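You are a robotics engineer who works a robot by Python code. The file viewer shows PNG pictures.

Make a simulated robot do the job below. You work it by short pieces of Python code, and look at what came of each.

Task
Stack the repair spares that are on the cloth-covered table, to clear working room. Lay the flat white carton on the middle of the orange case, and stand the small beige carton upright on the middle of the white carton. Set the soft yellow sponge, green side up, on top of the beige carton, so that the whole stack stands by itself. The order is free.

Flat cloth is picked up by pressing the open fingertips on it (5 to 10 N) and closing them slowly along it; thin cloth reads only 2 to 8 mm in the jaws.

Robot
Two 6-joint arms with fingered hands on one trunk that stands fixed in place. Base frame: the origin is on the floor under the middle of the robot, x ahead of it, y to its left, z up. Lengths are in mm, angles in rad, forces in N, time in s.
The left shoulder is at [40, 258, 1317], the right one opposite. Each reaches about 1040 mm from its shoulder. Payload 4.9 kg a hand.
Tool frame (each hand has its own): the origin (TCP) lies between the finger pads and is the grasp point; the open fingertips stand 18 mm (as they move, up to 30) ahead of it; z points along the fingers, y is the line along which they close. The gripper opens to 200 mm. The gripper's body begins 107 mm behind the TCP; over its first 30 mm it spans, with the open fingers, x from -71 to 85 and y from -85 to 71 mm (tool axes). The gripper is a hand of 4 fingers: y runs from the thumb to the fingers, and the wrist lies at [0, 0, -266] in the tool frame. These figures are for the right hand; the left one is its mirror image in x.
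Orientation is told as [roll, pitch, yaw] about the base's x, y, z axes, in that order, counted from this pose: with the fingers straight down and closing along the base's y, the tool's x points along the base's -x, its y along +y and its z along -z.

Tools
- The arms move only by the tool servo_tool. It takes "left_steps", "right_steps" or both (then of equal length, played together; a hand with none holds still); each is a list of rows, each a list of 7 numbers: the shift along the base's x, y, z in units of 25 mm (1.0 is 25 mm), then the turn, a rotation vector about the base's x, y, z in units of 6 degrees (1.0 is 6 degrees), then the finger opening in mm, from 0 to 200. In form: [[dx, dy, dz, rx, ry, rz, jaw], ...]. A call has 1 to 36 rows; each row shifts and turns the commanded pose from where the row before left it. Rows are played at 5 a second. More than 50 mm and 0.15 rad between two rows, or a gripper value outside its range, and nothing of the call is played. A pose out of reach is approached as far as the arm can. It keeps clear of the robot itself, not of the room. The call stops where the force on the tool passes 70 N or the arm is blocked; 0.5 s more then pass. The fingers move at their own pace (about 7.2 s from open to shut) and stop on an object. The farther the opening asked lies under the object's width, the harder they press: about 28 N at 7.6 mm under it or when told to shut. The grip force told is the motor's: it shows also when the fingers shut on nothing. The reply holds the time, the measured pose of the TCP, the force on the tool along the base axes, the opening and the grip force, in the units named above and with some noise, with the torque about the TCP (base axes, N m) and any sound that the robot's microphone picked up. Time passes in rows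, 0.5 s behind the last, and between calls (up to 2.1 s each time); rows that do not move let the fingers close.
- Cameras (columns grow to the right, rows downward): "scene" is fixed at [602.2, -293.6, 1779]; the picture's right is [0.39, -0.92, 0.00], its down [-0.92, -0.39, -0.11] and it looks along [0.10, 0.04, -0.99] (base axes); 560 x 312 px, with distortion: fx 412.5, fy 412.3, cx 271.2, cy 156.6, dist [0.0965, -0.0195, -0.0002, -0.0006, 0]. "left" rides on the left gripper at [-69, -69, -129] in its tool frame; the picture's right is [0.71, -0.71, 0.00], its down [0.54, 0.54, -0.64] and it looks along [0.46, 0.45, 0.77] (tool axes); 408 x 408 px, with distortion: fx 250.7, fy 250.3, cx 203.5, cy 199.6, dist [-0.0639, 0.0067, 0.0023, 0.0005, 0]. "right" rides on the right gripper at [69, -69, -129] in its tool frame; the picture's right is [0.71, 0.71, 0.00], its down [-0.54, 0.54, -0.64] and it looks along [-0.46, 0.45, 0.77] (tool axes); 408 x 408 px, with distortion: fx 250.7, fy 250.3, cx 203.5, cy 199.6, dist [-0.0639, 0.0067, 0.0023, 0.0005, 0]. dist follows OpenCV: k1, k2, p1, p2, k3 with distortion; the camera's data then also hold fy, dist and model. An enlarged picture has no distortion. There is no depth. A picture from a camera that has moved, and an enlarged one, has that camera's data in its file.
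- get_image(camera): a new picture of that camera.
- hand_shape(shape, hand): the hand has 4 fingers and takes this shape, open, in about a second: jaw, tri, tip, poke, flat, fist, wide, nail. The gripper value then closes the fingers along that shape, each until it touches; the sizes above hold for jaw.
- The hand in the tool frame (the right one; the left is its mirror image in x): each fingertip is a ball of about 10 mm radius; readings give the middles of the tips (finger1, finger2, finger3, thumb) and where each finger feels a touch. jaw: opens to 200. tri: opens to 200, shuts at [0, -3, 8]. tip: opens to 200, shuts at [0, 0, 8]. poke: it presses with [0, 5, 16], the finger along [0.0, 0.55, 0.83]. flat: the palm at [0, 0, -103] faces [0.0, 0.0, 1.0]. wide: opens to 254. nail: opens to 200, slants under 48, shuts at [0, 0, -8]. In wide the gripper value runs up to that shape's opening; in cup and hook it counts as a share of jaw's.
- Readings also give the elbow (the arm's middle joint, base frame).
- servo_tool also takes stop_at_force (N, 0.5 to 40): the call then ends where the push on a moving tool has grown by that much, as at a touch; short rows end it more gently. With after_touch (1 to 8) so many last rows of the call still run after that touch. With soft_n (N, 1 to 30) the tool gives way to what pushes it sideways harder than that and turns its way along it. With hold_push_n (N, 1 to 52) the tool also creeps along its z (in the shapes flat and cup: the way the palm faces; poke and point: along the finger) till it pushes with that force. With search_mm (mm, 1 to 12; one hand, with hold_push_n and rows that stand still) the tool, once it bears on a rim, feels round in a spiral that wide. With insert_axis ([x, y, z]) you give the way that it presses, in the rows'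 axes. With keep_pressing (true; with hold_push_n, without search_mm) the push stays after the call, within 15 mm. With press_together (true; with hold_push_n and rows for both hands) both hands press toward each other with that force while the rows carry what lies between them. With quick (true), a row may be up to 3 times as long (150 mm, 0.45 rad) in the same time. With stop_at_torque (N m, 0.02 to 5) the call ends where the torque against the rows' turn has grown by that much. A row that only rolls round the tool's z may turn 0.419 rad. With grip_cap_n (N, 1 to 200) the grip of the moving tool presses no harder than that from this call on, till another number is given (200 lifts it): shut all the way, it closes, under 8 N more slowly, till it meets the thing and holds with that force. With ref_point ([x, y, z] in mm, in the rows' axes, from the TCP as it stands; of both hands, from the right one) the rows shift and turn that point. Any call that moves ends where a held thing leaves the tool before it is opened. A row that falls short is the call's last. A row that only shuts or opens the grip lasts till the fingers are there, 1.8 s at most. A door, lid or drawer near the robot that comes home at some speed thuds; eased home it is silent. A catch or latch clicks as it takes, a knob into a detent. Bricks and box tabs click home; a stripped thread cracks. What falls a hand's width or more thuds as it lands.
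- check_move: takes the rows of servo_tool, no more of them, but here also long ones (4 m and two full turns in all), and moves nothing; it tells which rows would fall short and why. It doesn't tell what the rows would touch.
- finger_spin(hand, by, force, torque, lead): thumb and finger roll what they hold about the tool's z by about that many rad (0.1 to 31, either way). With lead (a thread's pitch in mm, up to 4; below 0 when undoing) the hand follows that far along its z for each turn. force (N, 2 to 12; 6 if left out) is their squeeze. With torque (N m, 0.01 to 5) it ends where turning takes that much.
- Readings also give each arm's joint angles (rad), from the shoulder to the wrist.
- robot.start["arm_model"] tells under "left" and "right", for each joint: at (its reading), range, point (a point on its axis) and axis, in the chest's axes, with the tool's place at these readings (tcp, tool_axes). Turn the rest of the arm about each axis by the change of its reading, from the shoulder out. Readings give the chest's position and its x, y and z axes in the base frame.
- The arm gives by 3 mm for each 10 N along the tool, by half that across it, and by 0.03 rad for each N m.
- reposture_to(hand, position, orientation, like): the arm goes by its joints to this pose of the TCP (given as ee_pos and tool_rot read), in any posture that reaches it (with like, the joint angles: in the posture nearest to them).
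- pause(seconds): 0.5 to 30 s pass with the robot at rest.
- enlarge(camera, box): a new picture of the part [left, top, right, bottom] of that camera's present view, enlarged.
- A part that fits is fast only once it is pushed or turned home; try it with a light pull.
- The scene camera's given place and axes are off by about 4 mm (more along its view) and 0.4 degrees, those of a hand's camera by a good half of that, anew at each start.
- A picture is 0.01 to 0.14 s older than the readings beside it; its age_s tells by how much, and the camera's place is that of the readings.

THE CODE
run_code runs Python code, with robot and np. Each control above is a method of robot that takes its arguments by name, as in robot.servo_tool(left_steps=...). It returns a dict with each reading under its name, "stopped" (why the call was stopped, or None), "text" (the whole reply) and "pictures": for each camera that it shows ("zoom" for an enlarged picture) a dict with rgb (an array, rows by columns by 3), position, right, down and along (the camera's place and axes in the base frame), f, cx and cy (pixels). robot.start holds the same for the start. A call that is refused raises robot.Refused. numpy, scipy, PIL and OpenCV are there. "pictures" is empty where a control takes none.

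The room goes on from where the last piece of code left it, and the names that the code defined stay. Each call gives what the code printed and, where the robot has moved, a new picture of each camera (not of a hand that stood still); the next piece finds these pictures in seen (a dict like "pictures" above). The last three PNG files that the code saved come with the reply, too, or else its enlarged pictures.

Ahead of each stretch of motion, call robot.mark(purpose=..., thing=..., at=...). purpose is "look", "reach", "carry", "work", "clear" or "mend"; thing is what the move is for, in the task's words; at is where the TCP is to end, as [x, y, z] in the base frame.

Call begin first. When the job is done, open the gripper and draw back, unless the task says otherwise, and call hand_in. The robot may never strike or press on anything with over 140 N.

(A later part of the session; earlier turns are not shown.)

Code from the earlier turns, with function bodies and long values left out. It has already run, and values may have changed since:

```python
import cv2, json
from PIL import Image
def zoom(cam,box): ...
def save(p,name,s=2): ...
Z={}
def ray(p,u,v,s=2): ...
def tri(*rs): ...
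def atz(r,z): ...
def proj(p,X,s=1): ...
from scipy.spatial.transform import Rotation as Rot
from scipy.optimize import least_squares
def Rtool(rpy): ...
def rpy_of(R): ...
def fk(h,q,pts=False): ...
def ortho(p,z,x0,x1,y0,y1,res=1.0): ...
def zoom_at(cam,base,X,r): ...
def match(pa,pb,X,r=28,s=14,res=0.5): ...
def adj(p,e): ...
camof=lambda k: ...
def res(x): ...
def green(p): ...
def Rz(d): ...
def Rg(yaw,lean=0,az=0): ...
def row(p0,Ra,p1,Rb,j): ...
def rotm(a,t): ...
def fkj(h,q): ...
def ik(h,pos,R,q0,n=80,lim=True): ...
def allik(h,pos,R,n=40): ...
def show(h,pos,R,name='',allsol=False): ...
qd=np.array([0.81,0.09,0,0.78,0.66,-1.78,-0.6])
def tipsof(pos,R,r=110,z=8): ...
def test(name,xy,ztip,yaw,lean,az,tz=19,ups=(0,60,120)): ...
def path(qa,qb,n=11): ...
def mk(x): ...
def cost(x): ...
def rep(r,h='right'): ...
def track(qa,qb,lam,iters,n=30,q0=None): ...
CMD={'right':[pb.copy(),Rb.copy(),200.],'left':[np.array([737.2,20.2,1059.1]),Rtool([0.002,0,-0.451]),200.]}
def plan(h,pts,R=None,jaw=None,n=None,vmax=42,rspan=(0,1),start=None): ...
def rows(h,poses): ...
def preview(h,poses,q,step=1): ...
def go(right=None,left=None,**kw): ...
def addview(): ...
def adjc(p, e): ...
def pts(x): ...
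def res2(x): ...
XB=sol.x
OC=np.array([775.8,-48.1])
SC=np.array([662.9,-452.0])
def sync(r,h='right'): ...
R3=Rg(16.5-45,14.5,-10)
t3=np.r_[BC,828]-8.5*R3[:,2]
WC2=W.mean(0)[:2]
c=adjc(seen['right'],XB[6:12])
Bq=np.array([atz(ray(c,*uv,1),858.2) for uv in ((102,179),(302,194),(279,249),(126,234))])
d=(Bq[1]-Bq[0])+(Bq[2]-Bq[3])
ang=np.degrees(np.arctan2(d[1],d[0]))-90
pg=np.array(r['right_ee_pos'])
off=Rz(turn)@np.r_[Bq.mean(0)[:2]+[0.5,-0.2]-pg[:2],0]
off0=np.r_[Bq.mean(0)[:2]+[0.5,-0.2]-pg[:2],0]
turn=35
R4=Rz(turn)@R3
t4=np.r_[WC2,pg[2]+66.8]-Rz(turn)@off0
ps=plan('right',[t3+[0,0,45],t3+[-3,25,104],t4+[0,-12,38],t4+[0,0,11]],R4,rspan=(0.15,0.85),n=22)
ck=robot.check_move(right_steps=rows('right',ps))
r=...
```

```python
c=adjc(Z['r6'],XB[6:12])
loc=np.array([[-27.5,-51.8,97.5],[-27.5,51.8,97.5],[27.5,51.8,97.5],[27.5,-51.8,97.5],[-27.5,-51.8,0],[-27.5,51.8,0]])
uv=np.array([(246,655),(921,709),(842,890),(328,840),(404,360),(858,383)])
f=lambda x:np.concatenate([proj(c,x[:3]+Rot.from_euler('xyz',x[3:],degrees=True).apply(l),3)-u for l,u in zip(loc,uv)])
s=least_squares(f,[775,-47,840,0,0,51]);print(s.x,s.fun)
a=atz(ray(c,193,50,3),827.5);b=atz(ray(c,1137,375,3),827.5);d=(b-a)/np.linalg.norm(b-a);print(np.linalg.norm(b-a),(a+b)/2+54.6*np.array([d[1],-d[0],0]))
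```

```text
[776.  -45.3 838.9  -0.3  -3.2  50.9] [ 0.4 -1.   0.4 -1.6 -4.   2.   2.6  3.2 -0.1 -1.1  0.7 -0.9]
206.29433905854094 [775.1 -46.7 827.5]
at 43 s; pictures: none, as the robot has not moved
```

```python
f2=lambda x:np.r_[np.concatenate([proj(c,x[:3]+Rot.from_euler('xyz',x[3:6],degrees=True).apply(l*[x[6]/55,1,x[7]/97.5]),3)-u for l,u in zip(loc,uv)]),(x[6]-55)/1,(x[7]-97.5)/1]
s2=least_squares(f2,np.r_[s.x,55,97.5]);print(s2.x,s2.fun)
xb=s2.x;Rc_=Rot.from_euler('xyz',xb[3:6],degrees=True).as_matrix();D=Rz(xb[5])@Rc_.T
sync(r);p=CMD['right'][0].copy();R5=D@R4
t5=np.array([775.2,-46.9,827.5])+D@(p-xb[:3]);print(t5)
ps=plan('right',[t5+[0,0,4]],R5,n=3)+[(t5+[0,0,dz],R5,70.) for dz in (2.5,1.2,0,-1,-2,-3)]
ck=robot.check_move(right_steps=rows('right',ps));print(ck['text'])
if ck['text'].startswith('every row') and abs(xb[4]-s.x[4])<1.3:
    robot.mark(purpose='carry',thing='small beige carton',at=t5.round(1).tolist())
    r=go(right=ps,stop_at_force=2.5)
    Z['r7']=zoom('right',[40,0,380,340]);save(Z['r7'],'r7.png',3)
```

```text
[775.6 -45.7 838.9  -0.3  -3.3  51.   53.2  97.8] [-0.3  0.3  0.7 -0.4 -1.4 -0.5  0.1  0.5  0.4  0.3  0.6 -0.  -1.8  0.3]
[772.7 -46.  903.4]
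every row is in reach
right fingertips at the last pose, as now bent (base frame): [[729.0, -53.0, 883.0], [771.0, 1.0, 895.0], [821.0, -39.0, 901.0], [781.0, -94.0, 890.0]]
t 44.7 stopped stopped in row 8 (right hand): the force on the tool changed by as much as was asked; the commanded pose now lies on the row's line, as far along as the tool got
   right_ee_pos [774.1, -46.8, 903.2]
   right_tool_rot [0.042, -0.198, 0.107]
   right_wrist_force [0.1, 1.4, -0.9]
   right_ft_torque [-0.04, 0.01, 0.0]
   right_grip_width 82.2
   right_gripper_force 11.0
   right_shape jaw
   right_fingertips [[48.1, -1.9, 6.0], [-0.9, 47.2, 7.0], [-46.9, 1.0, 7.0], [0.0, -49.5, 6.9]]
   right_touch [[43.3, 3.4, 8.3], [3.2, 41.7, 6.0], [-43.1, -3.9, 4.9], [-5.4, -43.7, 7.1]]
   right_joint angles [0.885, -0.302, 0.0, 0.866, 0.445, -1.909, -0.867]
   right_elbow [336.5, -144.9, 1114.8]
   right joints allow a turn about the tool's z of [3.84, -2.094]
   stopped in row 8 (right hand) the force on the tool changed by as much as was asked; the commanded pose now lies on the row's line, as far along as the tool got
   cmd [774.1 -46.8 903.2] [0.042, -0.198, 0.107]
at 45 s; pictures: scene, right, r7.png
```

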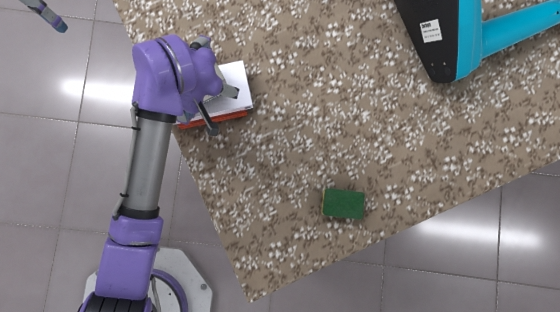

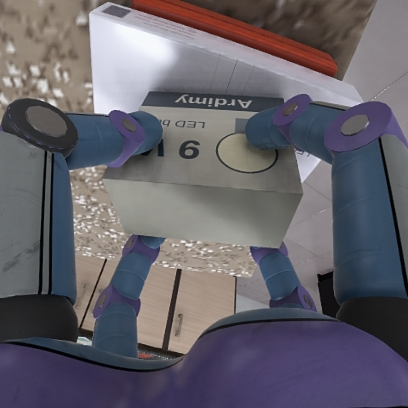

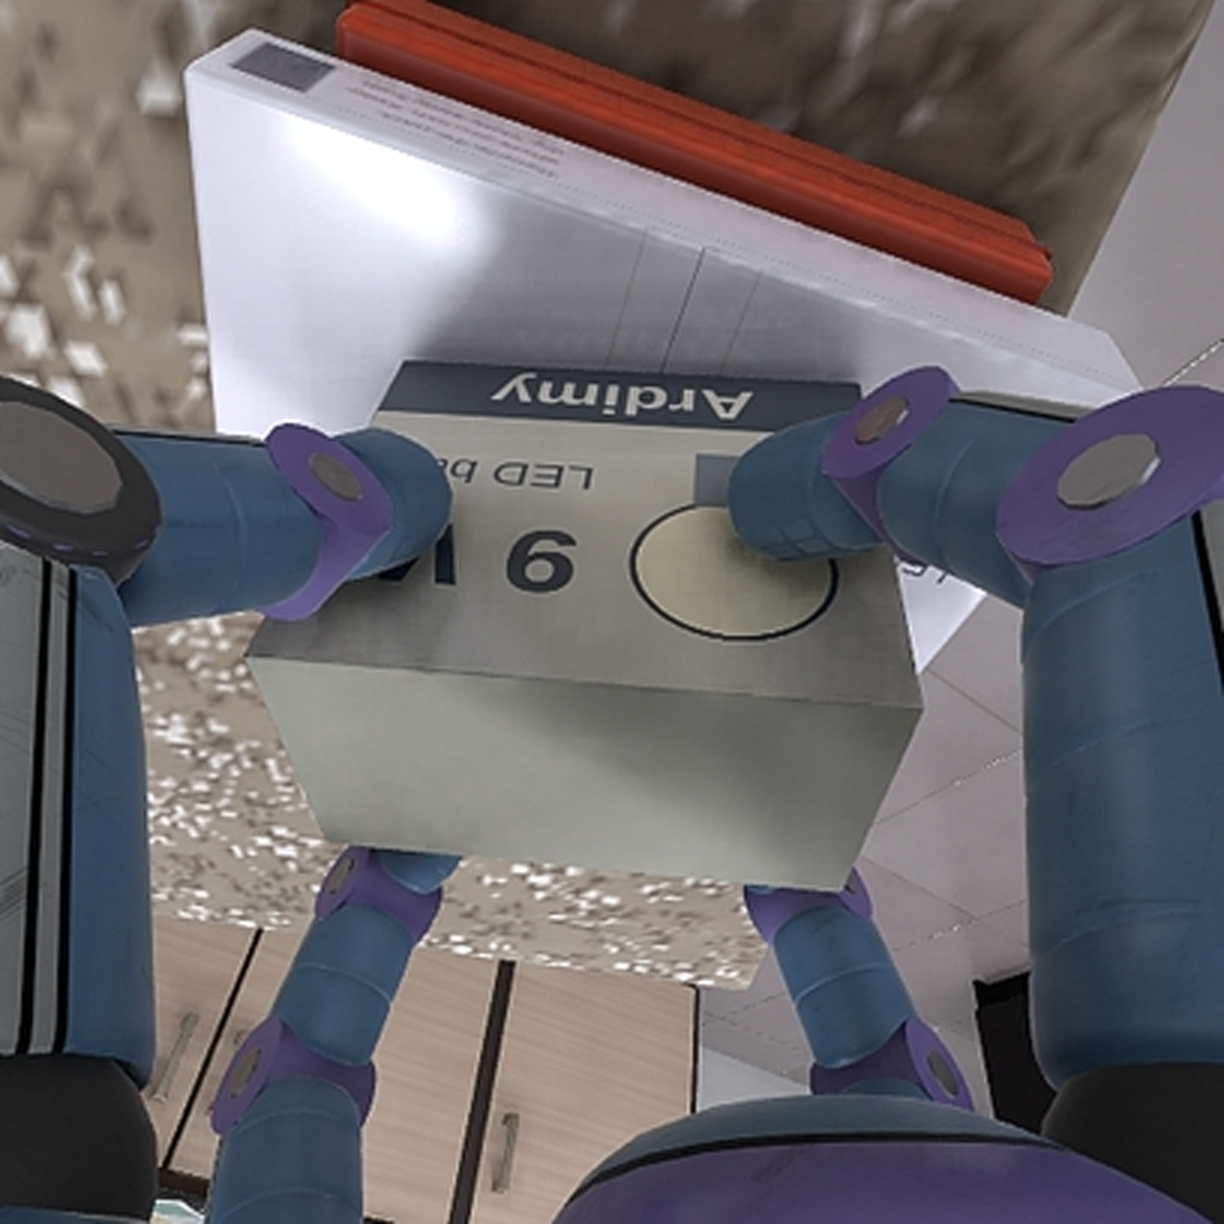

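```python
p=CMD['right'][0].copy();Rn=CMD['right'][1].copy()
R6=Rg(16.6,3.5,0);t6=np.r_[SC,777.8]-7.8*R6[:,2]
R7=Rz(34.7)@R6;t7=np.r_[776.3,-47.5,777.8+164.3]-7.8*R7[:,2]
up=p+[0,-2,70]
pa_=[(p,Rn,122.)]+plan('right',[up],jaw=124,n=5)
pb_=plan('right',[up+[-12,-70,22],t6+[12,60,130],t6+[0,0,42]],R6,jaw=124,rspan=(0.1,0.95),n=17,start=pa_[-1])
pc_=plan('right',[t6],n=4,start=pb_[-1])
pd_=plan('right',[t6+[0,0,50],t6+[40,110,185],t7+[-4,-20,45],t7+[0,0,10]],R7,rspan=(0.12,0.9),n=21,start=pc_[-1])
preview('right',pa_+pb_+pc_,r['right_joint angles'],2)
q=qd
for a,b,j in pd_[::2]:
    q,e=ik('right',a,b,q);print(a,np.round(q,2).tolist(),round(e,1))
print(robot.check_move(right_steps=rows('right',[pa_[-1],pb_[8],pb_[-1],pc_[-1]]+pd_+[(t7-[0,0,4],R7,100.),(t7+[0,0,60],R7,100.)]))['text'])
```

```text
[774.1 -46.8 903.2] [0.88, -0.3, 0.0, 0.87, 0.44, -1.91, -0.87] 0.0 874.0
   [774.1 -47.5 927.8] [0.89, -0.31, 0.0, 0.91, 0.48, -1.98, -0.83] 0.0 898.0
   [774.1 -48.6 965.9] [0.92, -0.31, 0.0, 0.95, 0.54, -2.09, -0.78] 0.0 936.0
   [773.3 -53.2 974.5] [0.93, -0.31, 0.0, 0.97, 0.56, -2.12, -0.76] 0.0 945.0
   [766.7 -85.5 980.1] [0.89, -0.27, 0.0, 1.07, 0.64, -2.21, -0.75] 0.0 951.0
   [ 752.3 -142.2  979.1] [0.84, -0.18, 0.0, 1.18, 0.77, -2.33, -0.75] 0.0 951.0
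   [ 731.8 -212.5  966.8] [0.77, -0.07, 0.0, 1.28, 0.93, -2.44, -0.76] 0.0 942.0
   [ 708.2 -287.   945.2] [0.71, 0.08, 0.0, 1.34, 1.08, -2.49, -0.8] 0.0 923.0
   [ 687.2 -356.1  913.7] [0.64, 0.21, 0.0, 1.34, 1.14, -2.43, -0.92] 0.0 895.0
   [ 672.3 -409.7  875.5] [0.6, 0.3, 0.0, 1.29, 1.12, -2.31, -1.08] 0.0 859.0
   [ 664.6 -441.6  841.8] [0.57, 0.35, 0.0, 1.22, 1.07, -2.19, -1.21] 0.0 827.0
   [ 662.4 -452.   827.6] [0.57, 0.36, 0.0, 1.19, 1.05, -2.13, -1.26] 0.0 813.0
   [ 662.4 -452.   806.6] [0.56, 0.35, 0.0, 1.16, 1.0, -2.06, -1.31] 0.0 792.0
   [ 662.4 -452.   785.6] [0.55, 0.34, 0.0, 1.11, 0.96, -1.99, -1.35] 0.0 771.0
every row is in reach
right fingertips at the last pose, as now bent (base frame): [[618.0, -467.0, 776.0], [650.0, -406.0, 778.0], [708.0, -437.0, 781.0], [677.0, -498.0, 779.0]]
[ 662.4 -451.9  789. ] [0.55, 0.34, 0.0, 1.12, 0.96, -2.0, -1.35] 0.0
[ 663.9 -447.9  814.1] [0.56, 0.35, 0.0, 1.17, 1.01, -2.09, -1.28] 0.0
[ 670.4 -430.   855.7] [0.6, 0.33, 0.0, 1.23, 1.09, -2.23, -1.19] 0.0
[ 682.8 -395.9  904.4] [0.66, 0.27, 0.0, 1.28, 1.16, -2.41, -1.13] 0.0
[ 699.9 -342.9  946.6] [0.74, 0.17, 0.0, 1.28, 1.2, -2.57, -1.08] 0.0
[ 718.7 -275.7  971.5] [0.81, 0.04, 0.0, 1.23, 1.14, -2.62, -1.11] 0.0
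[ 736.9 -205.9  982.6] [0.88, -0.08, 0.0, 1.13, 1.0, -2.56, -1.21] 0.0
[ 753.1 -141.8  985.9] [0.96, -0.18, 0.0, 0.99, 0.85, -2.43, -1.34] 0.0
[766.  -89.6 981.9] [1.04, -0.24, 0.0, 0.82, 0.73, -2.28, -1.46] 0.0
[774.  -56.6 969.5] [1.1, -0.28, 0.0, 0.67, 0.63, -2.14, -1.5] 0.0
[775.9 -47.8 959.9] [1.12, -0.28, 0.0, 0.61, 0.6, -2.07, -1.52] 0.0
every row is in reach
right fingertips at the last pose, as now bent (base frame): [[748.0, -85.0, 1000.0], [740.0, -16.0, 1002.0], [805.0, -9.0, 1005.0], [815.0, -77.0, 1003.0]]
at 45 s; pictures: scene
```

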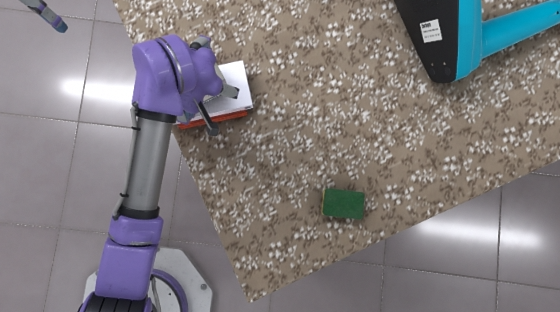

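```python
robot.mark(purpose='clear',thing='small beige carton',at=up.round(1).tolist())
r=go(right=pa_)
if not r['stopped'] and r['right_grip_width']>112 and r['right_ee_pos'][2]>968:
    robot.mark(purpose='reach',thing='soft yellow sponge',at=t6.round(1).tolist())
    r=go(right=pb_)
    Z['s8']=zoom('scene',[130,35,290,135]);save(Z['s8'],'s8.png')
```

```text
t 47.2 stopped None
   right_ee_pos [774.5, -46.0, 972.0]
   right_tool_rot [0.042, -0.198, 0.108]
   right_wrist_force [-1.4, 0.0, 1.3]
   right_ft_torque [0.05, 0.0, -0.02]
   right_grip_width 123.7
   right_gripper_force 0.0
   right_shape jaw
   right_fingertips [[72.0, 0.3, 8.2], [0.3, 71.1, 8.0], [-70.9, -0.4, 7.6], [-0.1, -71.8, 7.6]]
   right_joint angles [0.935, -0.314, 0.0, 0.951, 0.553, -2.107, -0.764]
   right_elbow [342.1, -141.2, 1130.4]
   right joints allow a turn about the tool's z of [3.665, -2.094]
   cmd [774.1 -48.8 973.2] [0.042, -0.198, 0.107]
t 51.0 stopped None
   right_ee_pos [663.0, -452.0, 828.7]
   right_tool_rot [-0.009, -0.054, 0.292]
   right_wrist_force [-0.4, 0.0, 0.4]
   right_ft_torque [-0.03, 0.04, -0.01]
   right_grip_width 123.7
   right_gripper_force 0.1
   right_shape jaw
   right_fingertips [[72.0, 0.3, 8.2], [0.3, 71.1, 8.0], [-70.9, -0.4, 7.6], [-0.1, -71.8, 7.6]]
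   right_joint angles [0.576, 0.361, 0.0, 1.183, 1.063, -2.142, -1.257]
   right_elbow [256.5, -390.4, 1042.6]
   right joints allow a turn about the tool's z of [4.189, -1.745]
   cmd [ 662.4 -452.   827.6] [-0.017, -0.059, 0.29]
at 51 s; pictures: scene, right, s8.png
```

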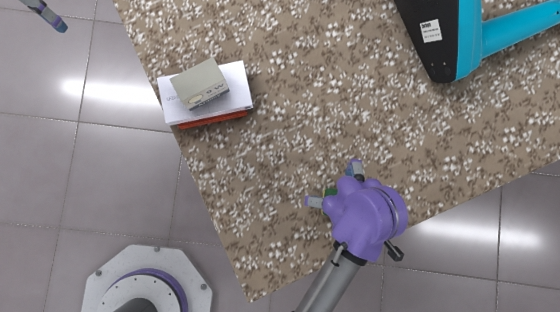

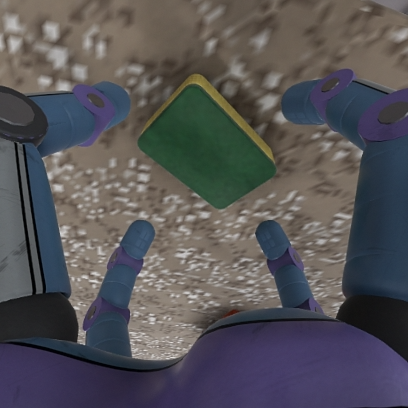

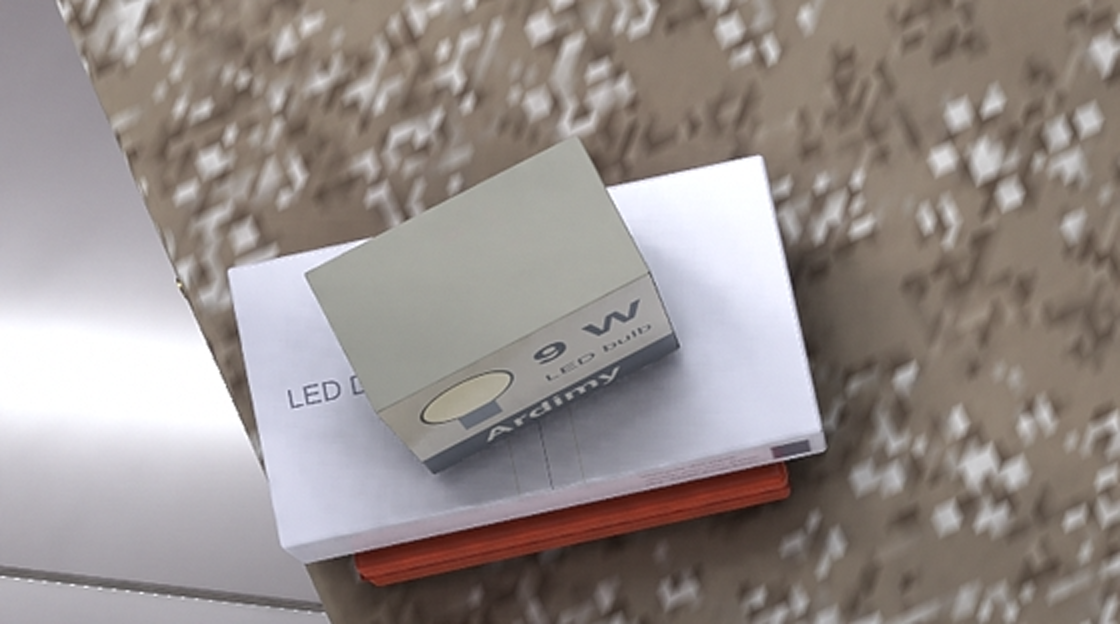

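```python
S=adj(Z['s8'],XB[:6]);Bt=np.array([atz(ray(S,*uv),925) for uv in((305,273),(578,137),(650,271),(377,412))]);BC2=Bt.mean(0)[:2]
d=Bt[0]-Bt[1]+Bt[3]-Bt[2];angB=np.degrees(np.arctan2(d[1],d[0]))-90;print(BC2,angB,WC2)
def sponge(pic,z):
    pts=np.array([atz(ray(pic,u,v,1),z)[:2] for u,v in green(pic['rgb'])],np.float32);return cv2.minAreaRect(pts)
sp=sponge(adjc(seen['right'],XB[6:12]),790);print(sp,SC)
if np.linalg.norm(np.array(sp[0])-SC)<3:
    r=go(right=plan('right',[t6-[0,0,0.5]],jaw=116,n=5)+[(t6-[0,0,0.5],R6,84.)]*5,grip_cap_n=3.5)
```

```text
[776.  -47.3] 50.86357728304989 [775.3 -47.3]
((663.8273315429688, -451.36962890625), (64.6063232421875, 94.54846954345703), 16.687955856323242) [ 662.9 -452. ]
t 54.4 stopped None
   right_ee_pos [662.5, -451.3, 785.2]
   right_tool_rot [-0.009, -0.054, 0.292]
   right_wrist_force [0.9, 0.3, 0.0]
   right_mean force [-0.02, 0.09, -0.12]
   right_ft_torque [0.01, -0.03, 0.04]
   right_grip_width 82.2
   right_gripper_force 0.9
   right_shape jaw
   right_fingertips [[49.5, 0.2, 7.8], [0.4, 51.4, 7.5], [-49.4, -0.1, 8.1], [-0.7, -50.8, 7.5]]
   right_joint angles [0.562, 0.34, 0.0, 1.1, 0.963, -1.997, -1.354]
   right_elbow [255.7, -382.7, 1038.2]
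   right joints allow a turn about the tool's z of [4.363, -1.571]
   cmd [ 662.4 -452.   785.1] [-0.017, -0.059, 0.29]
at 54 s; pictures: scene, right
```

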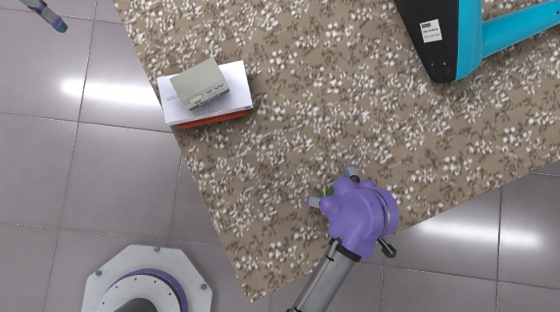

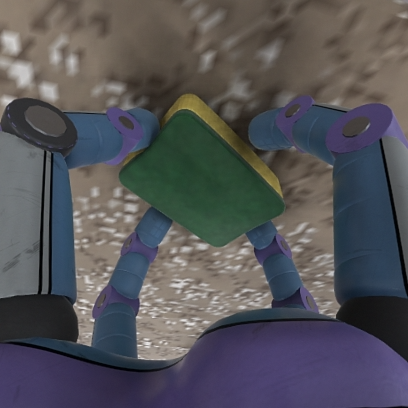

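```python
p=CMD['right'][0].copy()
r=go(right=[(p,R6,60.)]*2,grip_cap_n=3.5)
```

```text
t 55.3 stopped None
   right_ee_pos [662.5, -451.3, 785.2]
   right_tool_rot [-0.009, -0.054, 0.292]
   right_wrist_force [-0.7, 0.1, -0.9]
   right_mean force [0.13, -0.06, 0.0]
   right_ft_torque [-0.02, 0.02, 0.01]
   right_grip_width 76.9
   right_gripper_force 3.4
   right_shape jaw
   right_fingertips [[44.9, -0.3, 7.5], [0.2, 48.5, 8.0], [-43.7, -0.4, 6.5], [0.2, -48.1, 8.1]]
   right_joint angles [0.562, 0.34, 0.0, 1.1, 0.963, -1.997, -1.354]
   right_elbow [255.7, -382.7, 1038.2]
   right joints allow a turn about the tool's z of [4.363, -1.571]
   cmd [ 662.4 -452.   785.1] [-0.017, -0.059, 0.29]
at 55 s; pictures: scene, right
```

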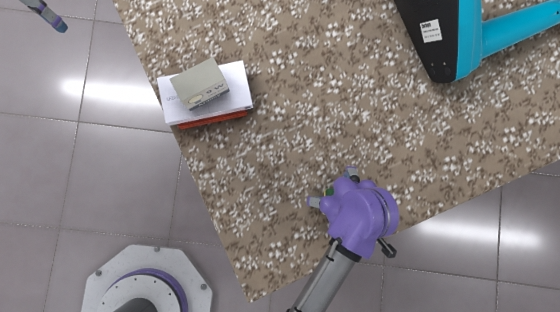

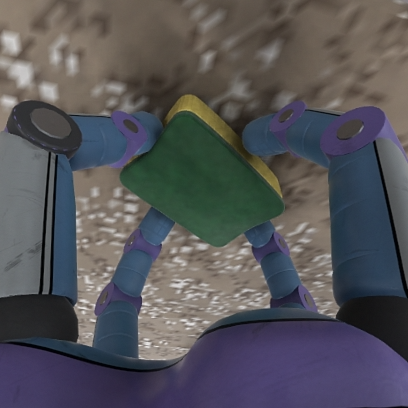

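```python
sp=sponge(adjc(seen['right'],XB[6:12]),790);pg=np.array(r['right_ee_pos']);print(sp)
turn=angB-16.7;R7=Rz(turn)@R6;off=Rz(turn)@np.r_[np.array(sp[0])-pg[:2],0]
t7=np.r_[BC2,pg[2]+164.2]-off;print(t7)
ps=plan('right',[t6+[0,0,50],t6+[40,110,180],t7+[-4,-20,42],t7+[0,0,11]],R7,rspan=(0.12,0.9),n=21)
ck=robot.check_move(right_steps=rows('right',ps+[(t7-[0,0,3],R7,60.)]));print(ck['text'])
if ck['text'].startswith('every row') and np.linalg.norm(off)<6:
    robot.mark(purpose='carry',thing='soft yellow sponge',at=t7.round(1).tolist())
    r=go(right=ps)
    Z['r9']=zoom('right',[60,20,350,310]);save(Z['r9'],'r9.png',2)
```

```text
((663.4616088867188, -452.2054443359375), (66.8714370727539, 91.81175231933594), 15.961673736572266)
[774.7 -47.1 949.4]
every row is in reach
right fingertips at the last pose, as now bent (base frame): [[747.0, -80.0, 937.0], [737.0, -15.0, 938.0], [803.0, -12.0, 942.0], [812.0, -76.0, 939.0]]
t 60.0 stopped None
   right_ee_pos [773.8, -46.1, 960.7]
   right_tool_rot [-0.013, -0.056, 0.89]
   right_wrist_force [0.3, -1.4, -0.4]
   right_ft_torque [-0.05, 0.04, -0.01]
   right_grip_width 71.7
   right_gripper_force 3.7
   right_shape jaw
   right_fingertips [[41.1, -0.2, 7.3], [0.3, 44.9, 8.4], [-41.4, 0.0, 7.7], [-0.2, -46.2, 8.3]]
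   right_joint angles [1.126, -0.286, 0.0, 0.597, 0.604, -2.077, -1.515]
   right_elbow [378.3, -154.6, 1191.7]
   right joints allow a turn about the tool's z of [4.363, -1.396]
   cmd [774.7 -47.1 960.4] [-0.017, -0.059, 0.887]
at 60 s; pictures: scene, right, r9.png
```

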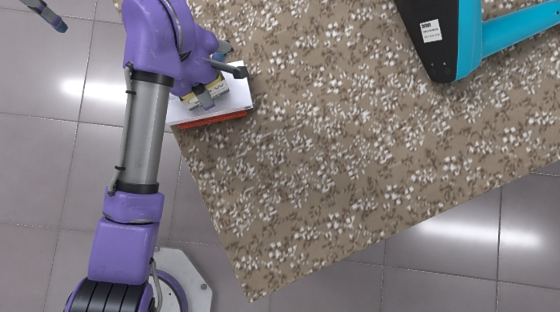

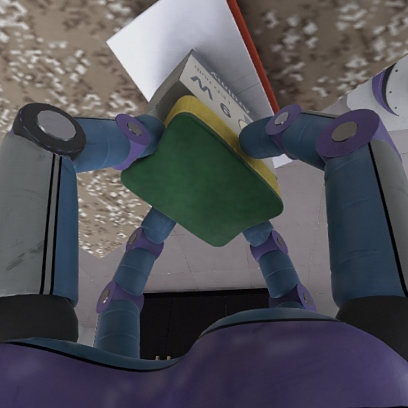

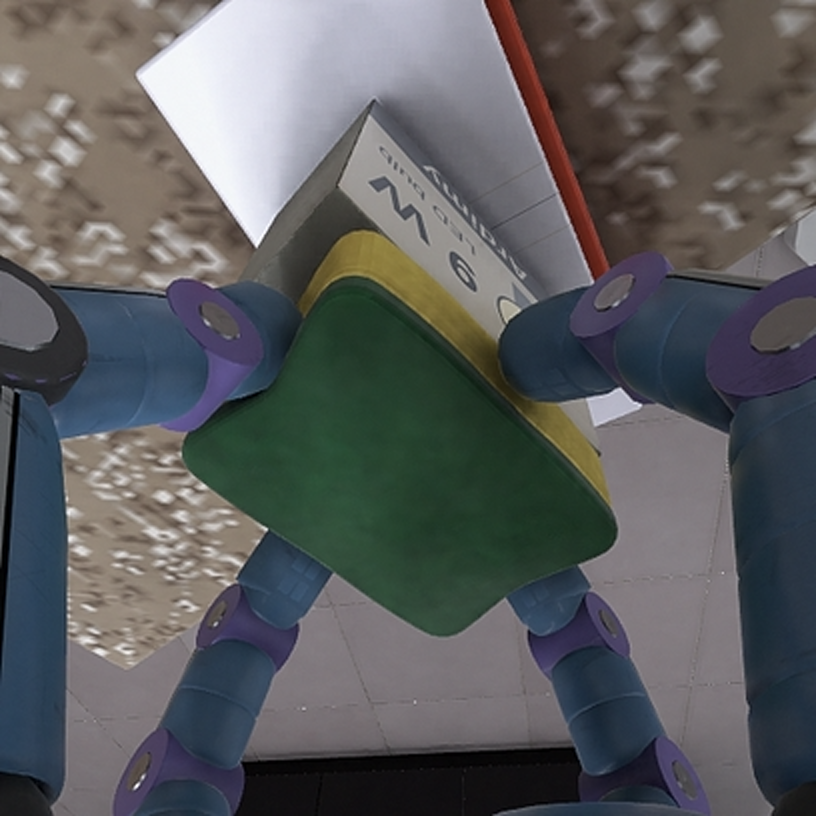

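```python
c=adjc(Z['r9'],XB[6:12]);sp=sponge(c,790+960.7-785.2);print(sp,BC2,atz(ray(c,338,187),925),Bt[2])
if np.linalg.norm(np.array(sp[0])-BC2)<4:
    r=go(right=[(t7+[0,0,dz],R7,60.) for dz in (7.5,4.5,2.2,0.5,-0.8)],stop_at_force=2.5)
    Z['r10']=zoom('right',[60,20,350,310]);save(Z['r10'],'r10.png',2)
```

```text
((775.875732421875, -43.964115142822266), (66.73200988769531, 93.12924194335938), 50.832061767578125) [776.  -47.3] [799.8 -99.8 925. ] [ 799.5 -100.7  925. ]
t 61.8 stopped stopped in row 5 (right hand): the force on the tool changed by as much as was asked; the commanded pose now lies on the row's line, as far along as the tool got
   right_ee_pos [774.7, -46.1, 951.2]
   right_tool_rot [-0.013, -0.058, 0.89]
   right_wrist_force [0.0, 0.2, 1.0]
   right_ft_torque [-0.02, 0.0, -0.02]
   right_grip_width 71.7
   right_gripper_force 3.6
   right_shape jaw
   right_fingertips [[41.1, -0.2, 7.3], [0.3, 44.9, 8.4], [-41.4, 0.0, 7.7], [-0.2, -46.2, 8.3]]
   right_joint angles [1.117, -0.283, 0.0, 0.588, 0.588, -2.049, -1.531]
   right_elbow [376.8, -155.8, 1189.2]
   right joints allow a turn about the tool's z of [4.538, -1.396]
   stopped in row 5 (right hand) the force on the tool changed by as much as was asked; the commanded pose now lies on the row's line, as far along as the tool got
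   cmd [774.7 -46.1 951.2] [-0.013, -0.058, 0.89]
at 62 s; pictures: scene, right, r10.png
```

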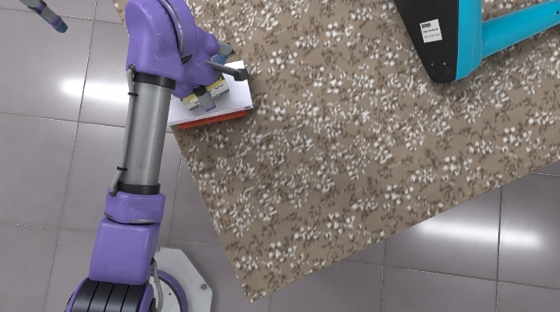

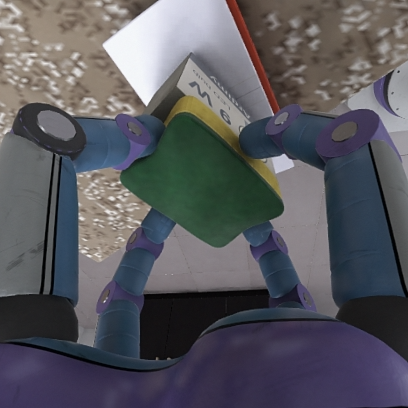

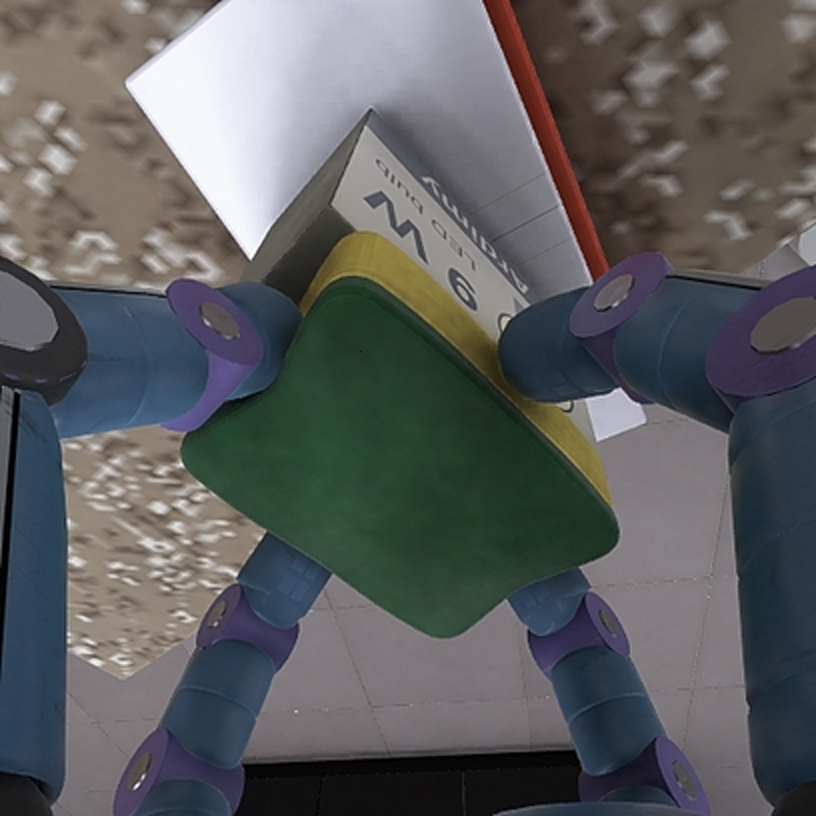

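```python
p=CMD['right'][0].copy();Rn=CMD['right'][1].copy()
end=np.array([735.,-270,1010]);R8=Rg(45,8,15)
ps=plan('right',[p+[0,0,35],p+[0,-4,68],end],R8,jaw=135,rspan=(0.2,1),n=13)
ck=robot.check_move(right_steps=rows('right',ps));print(ck['text']);print(np.array([a for a,b,j in ps[:6]]))
if ck['text'].startswith('every row'):
    robot.mark(purpose='clear',thing='soft yellow sponge',at=end.tolist())
    r=go(right=[(p,Rn,122.)])
    if r['right_grip_width']>112: r=go(right=ps)
    Z['s11']=zoom('scene',[130,35,290,135]);save(Z['s11'],'s11.png')
```

```text
every row is in reach
right fingertips at the last pose, as now bent (base frame): [[707.0, -299.0, 997.0], [704.0, -237.0, 997.0], [765.0, -241.0, 1006.0], [768.0, -303.0, 1004.0]]
[[ 774.7  -46.1  955.9]
 [ 774.7  -46.3  969. ]
 [ 774.7  -46.9  988.9]
 [ 773.1  -57.5 1008.2]
 [ 768.1  -85.9 1011.9]
 [ 762.6 -116.8 1013.1]]
t 62.8 stopped None
   right_ee_pos [775.7, -47.0, 950.0]
   right_tool_rot [-0.013, -0.058, 0.89]
   right_wrist_force [0.1, -0.2, -0.1]
   right_mean force [0.37, -0.12, 0.7]
   right_ft_torque [-0.01, -0.02, 0.01]
   right_grip_width 122.6
   right_gripper_force 0.0
   right_shape jaw
   right_fingertips [[69.6, 0.0, 7.8], [0.2, 70.9, 7.5], [-71.1, 0.0, 7.4], [-0.1, -71.0, 7.6]]
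   right_joint angles [1.115, -0.283, 0.0, 0.588, 0.586, -2.047, -1.532]
   right_elbow [376.8, -155.8, 1189.2]
   right joints allow a turn about the tool's z of [4.538, -1.396]
   cmd [774.7 -46.1 951.2] [-0.013, -0.058, 0.89]
t 65.7 stopped None
   right_ee_pos [736.0, -270.4, 1008.8]
   right_tool_rot [-0.073, -0.115, 0.786]
   right_wrist_force [0.4, -0.1, -0.7]
   right_ft_torque [-0.01, 0.0, 0.01]
   right_grip_width 134.1
   right_gripper_force 0.0
   right_shape jaw
   right_fingertips [[76.9, 1.0, 8.5], [-0.2, 77.5, 7.6], [-76.6, -0.1, 7.4], [0.0, -76.8, 7.8]]
   right_joint angles [0.852, 0.04, 0.0, 1.257, 1.134, -2.606, -1.283]
   right_elbow [342.4, -273.2, 1096.9]
   right joints allow a turn about the tool's z of [4.189, -1.571]
   cmd [ 735. -270. 1010.] [-0.07, -0.121, 0.79]
at 66 s; pictures: scene, right, s11.png
```

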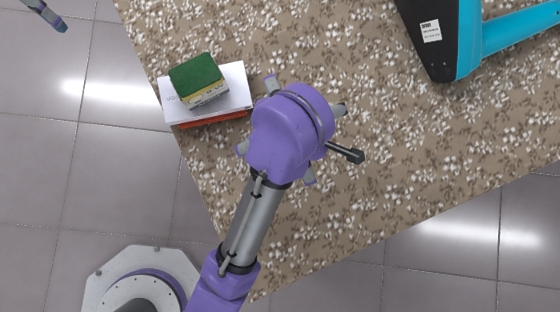

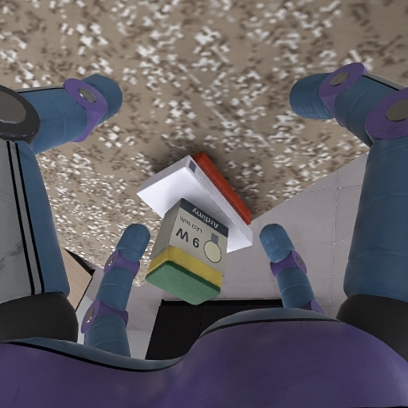

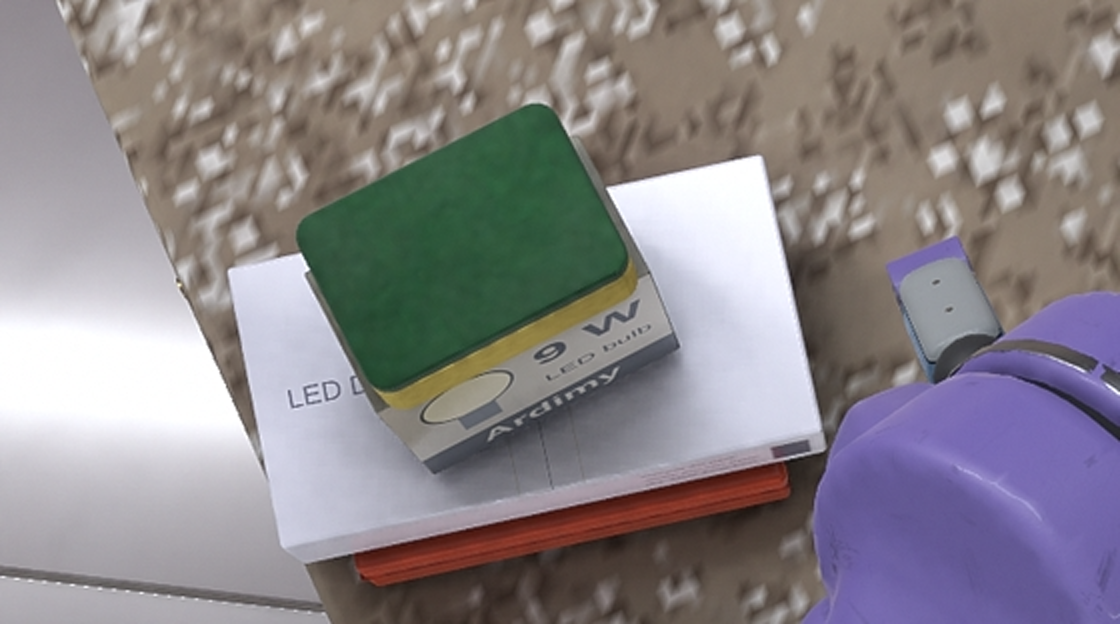

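```python
Z['s12']=zoom('scene',[130,35,290,135])
print(sponge(adj(Z['s11'],XB[:6]),954),sponge(adj(Z['s12'],XB[:6]),954),BC2,WC2,OC)
z=zoom('right',[110,140,280,310]);Image.fromarray(cv2.resize(z['rgb'][::-1,::-1],None,fx=2,fy=2)).save('fin.png')
```

```text
((776.3484497070312, -47.022186279296875), (64.73564147949219, 94.42723083496094), 50.79347229003906) ((776.28759765625, -47.06104278564453), (64.81165313720703, 94.3958740234375), 50.749732971191406) [776.  -47.3] [775.3 -47.3] [775.8 -48.1]
at 66 s; pictures: fin.png
```

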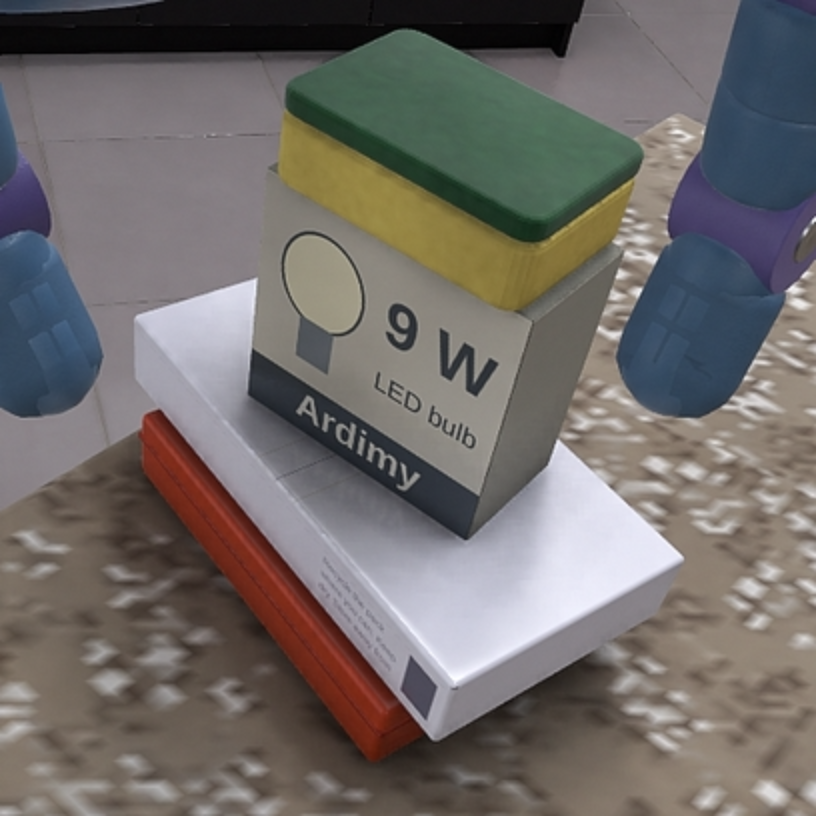

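Request:
hand_in()

```text
Handed in.
```

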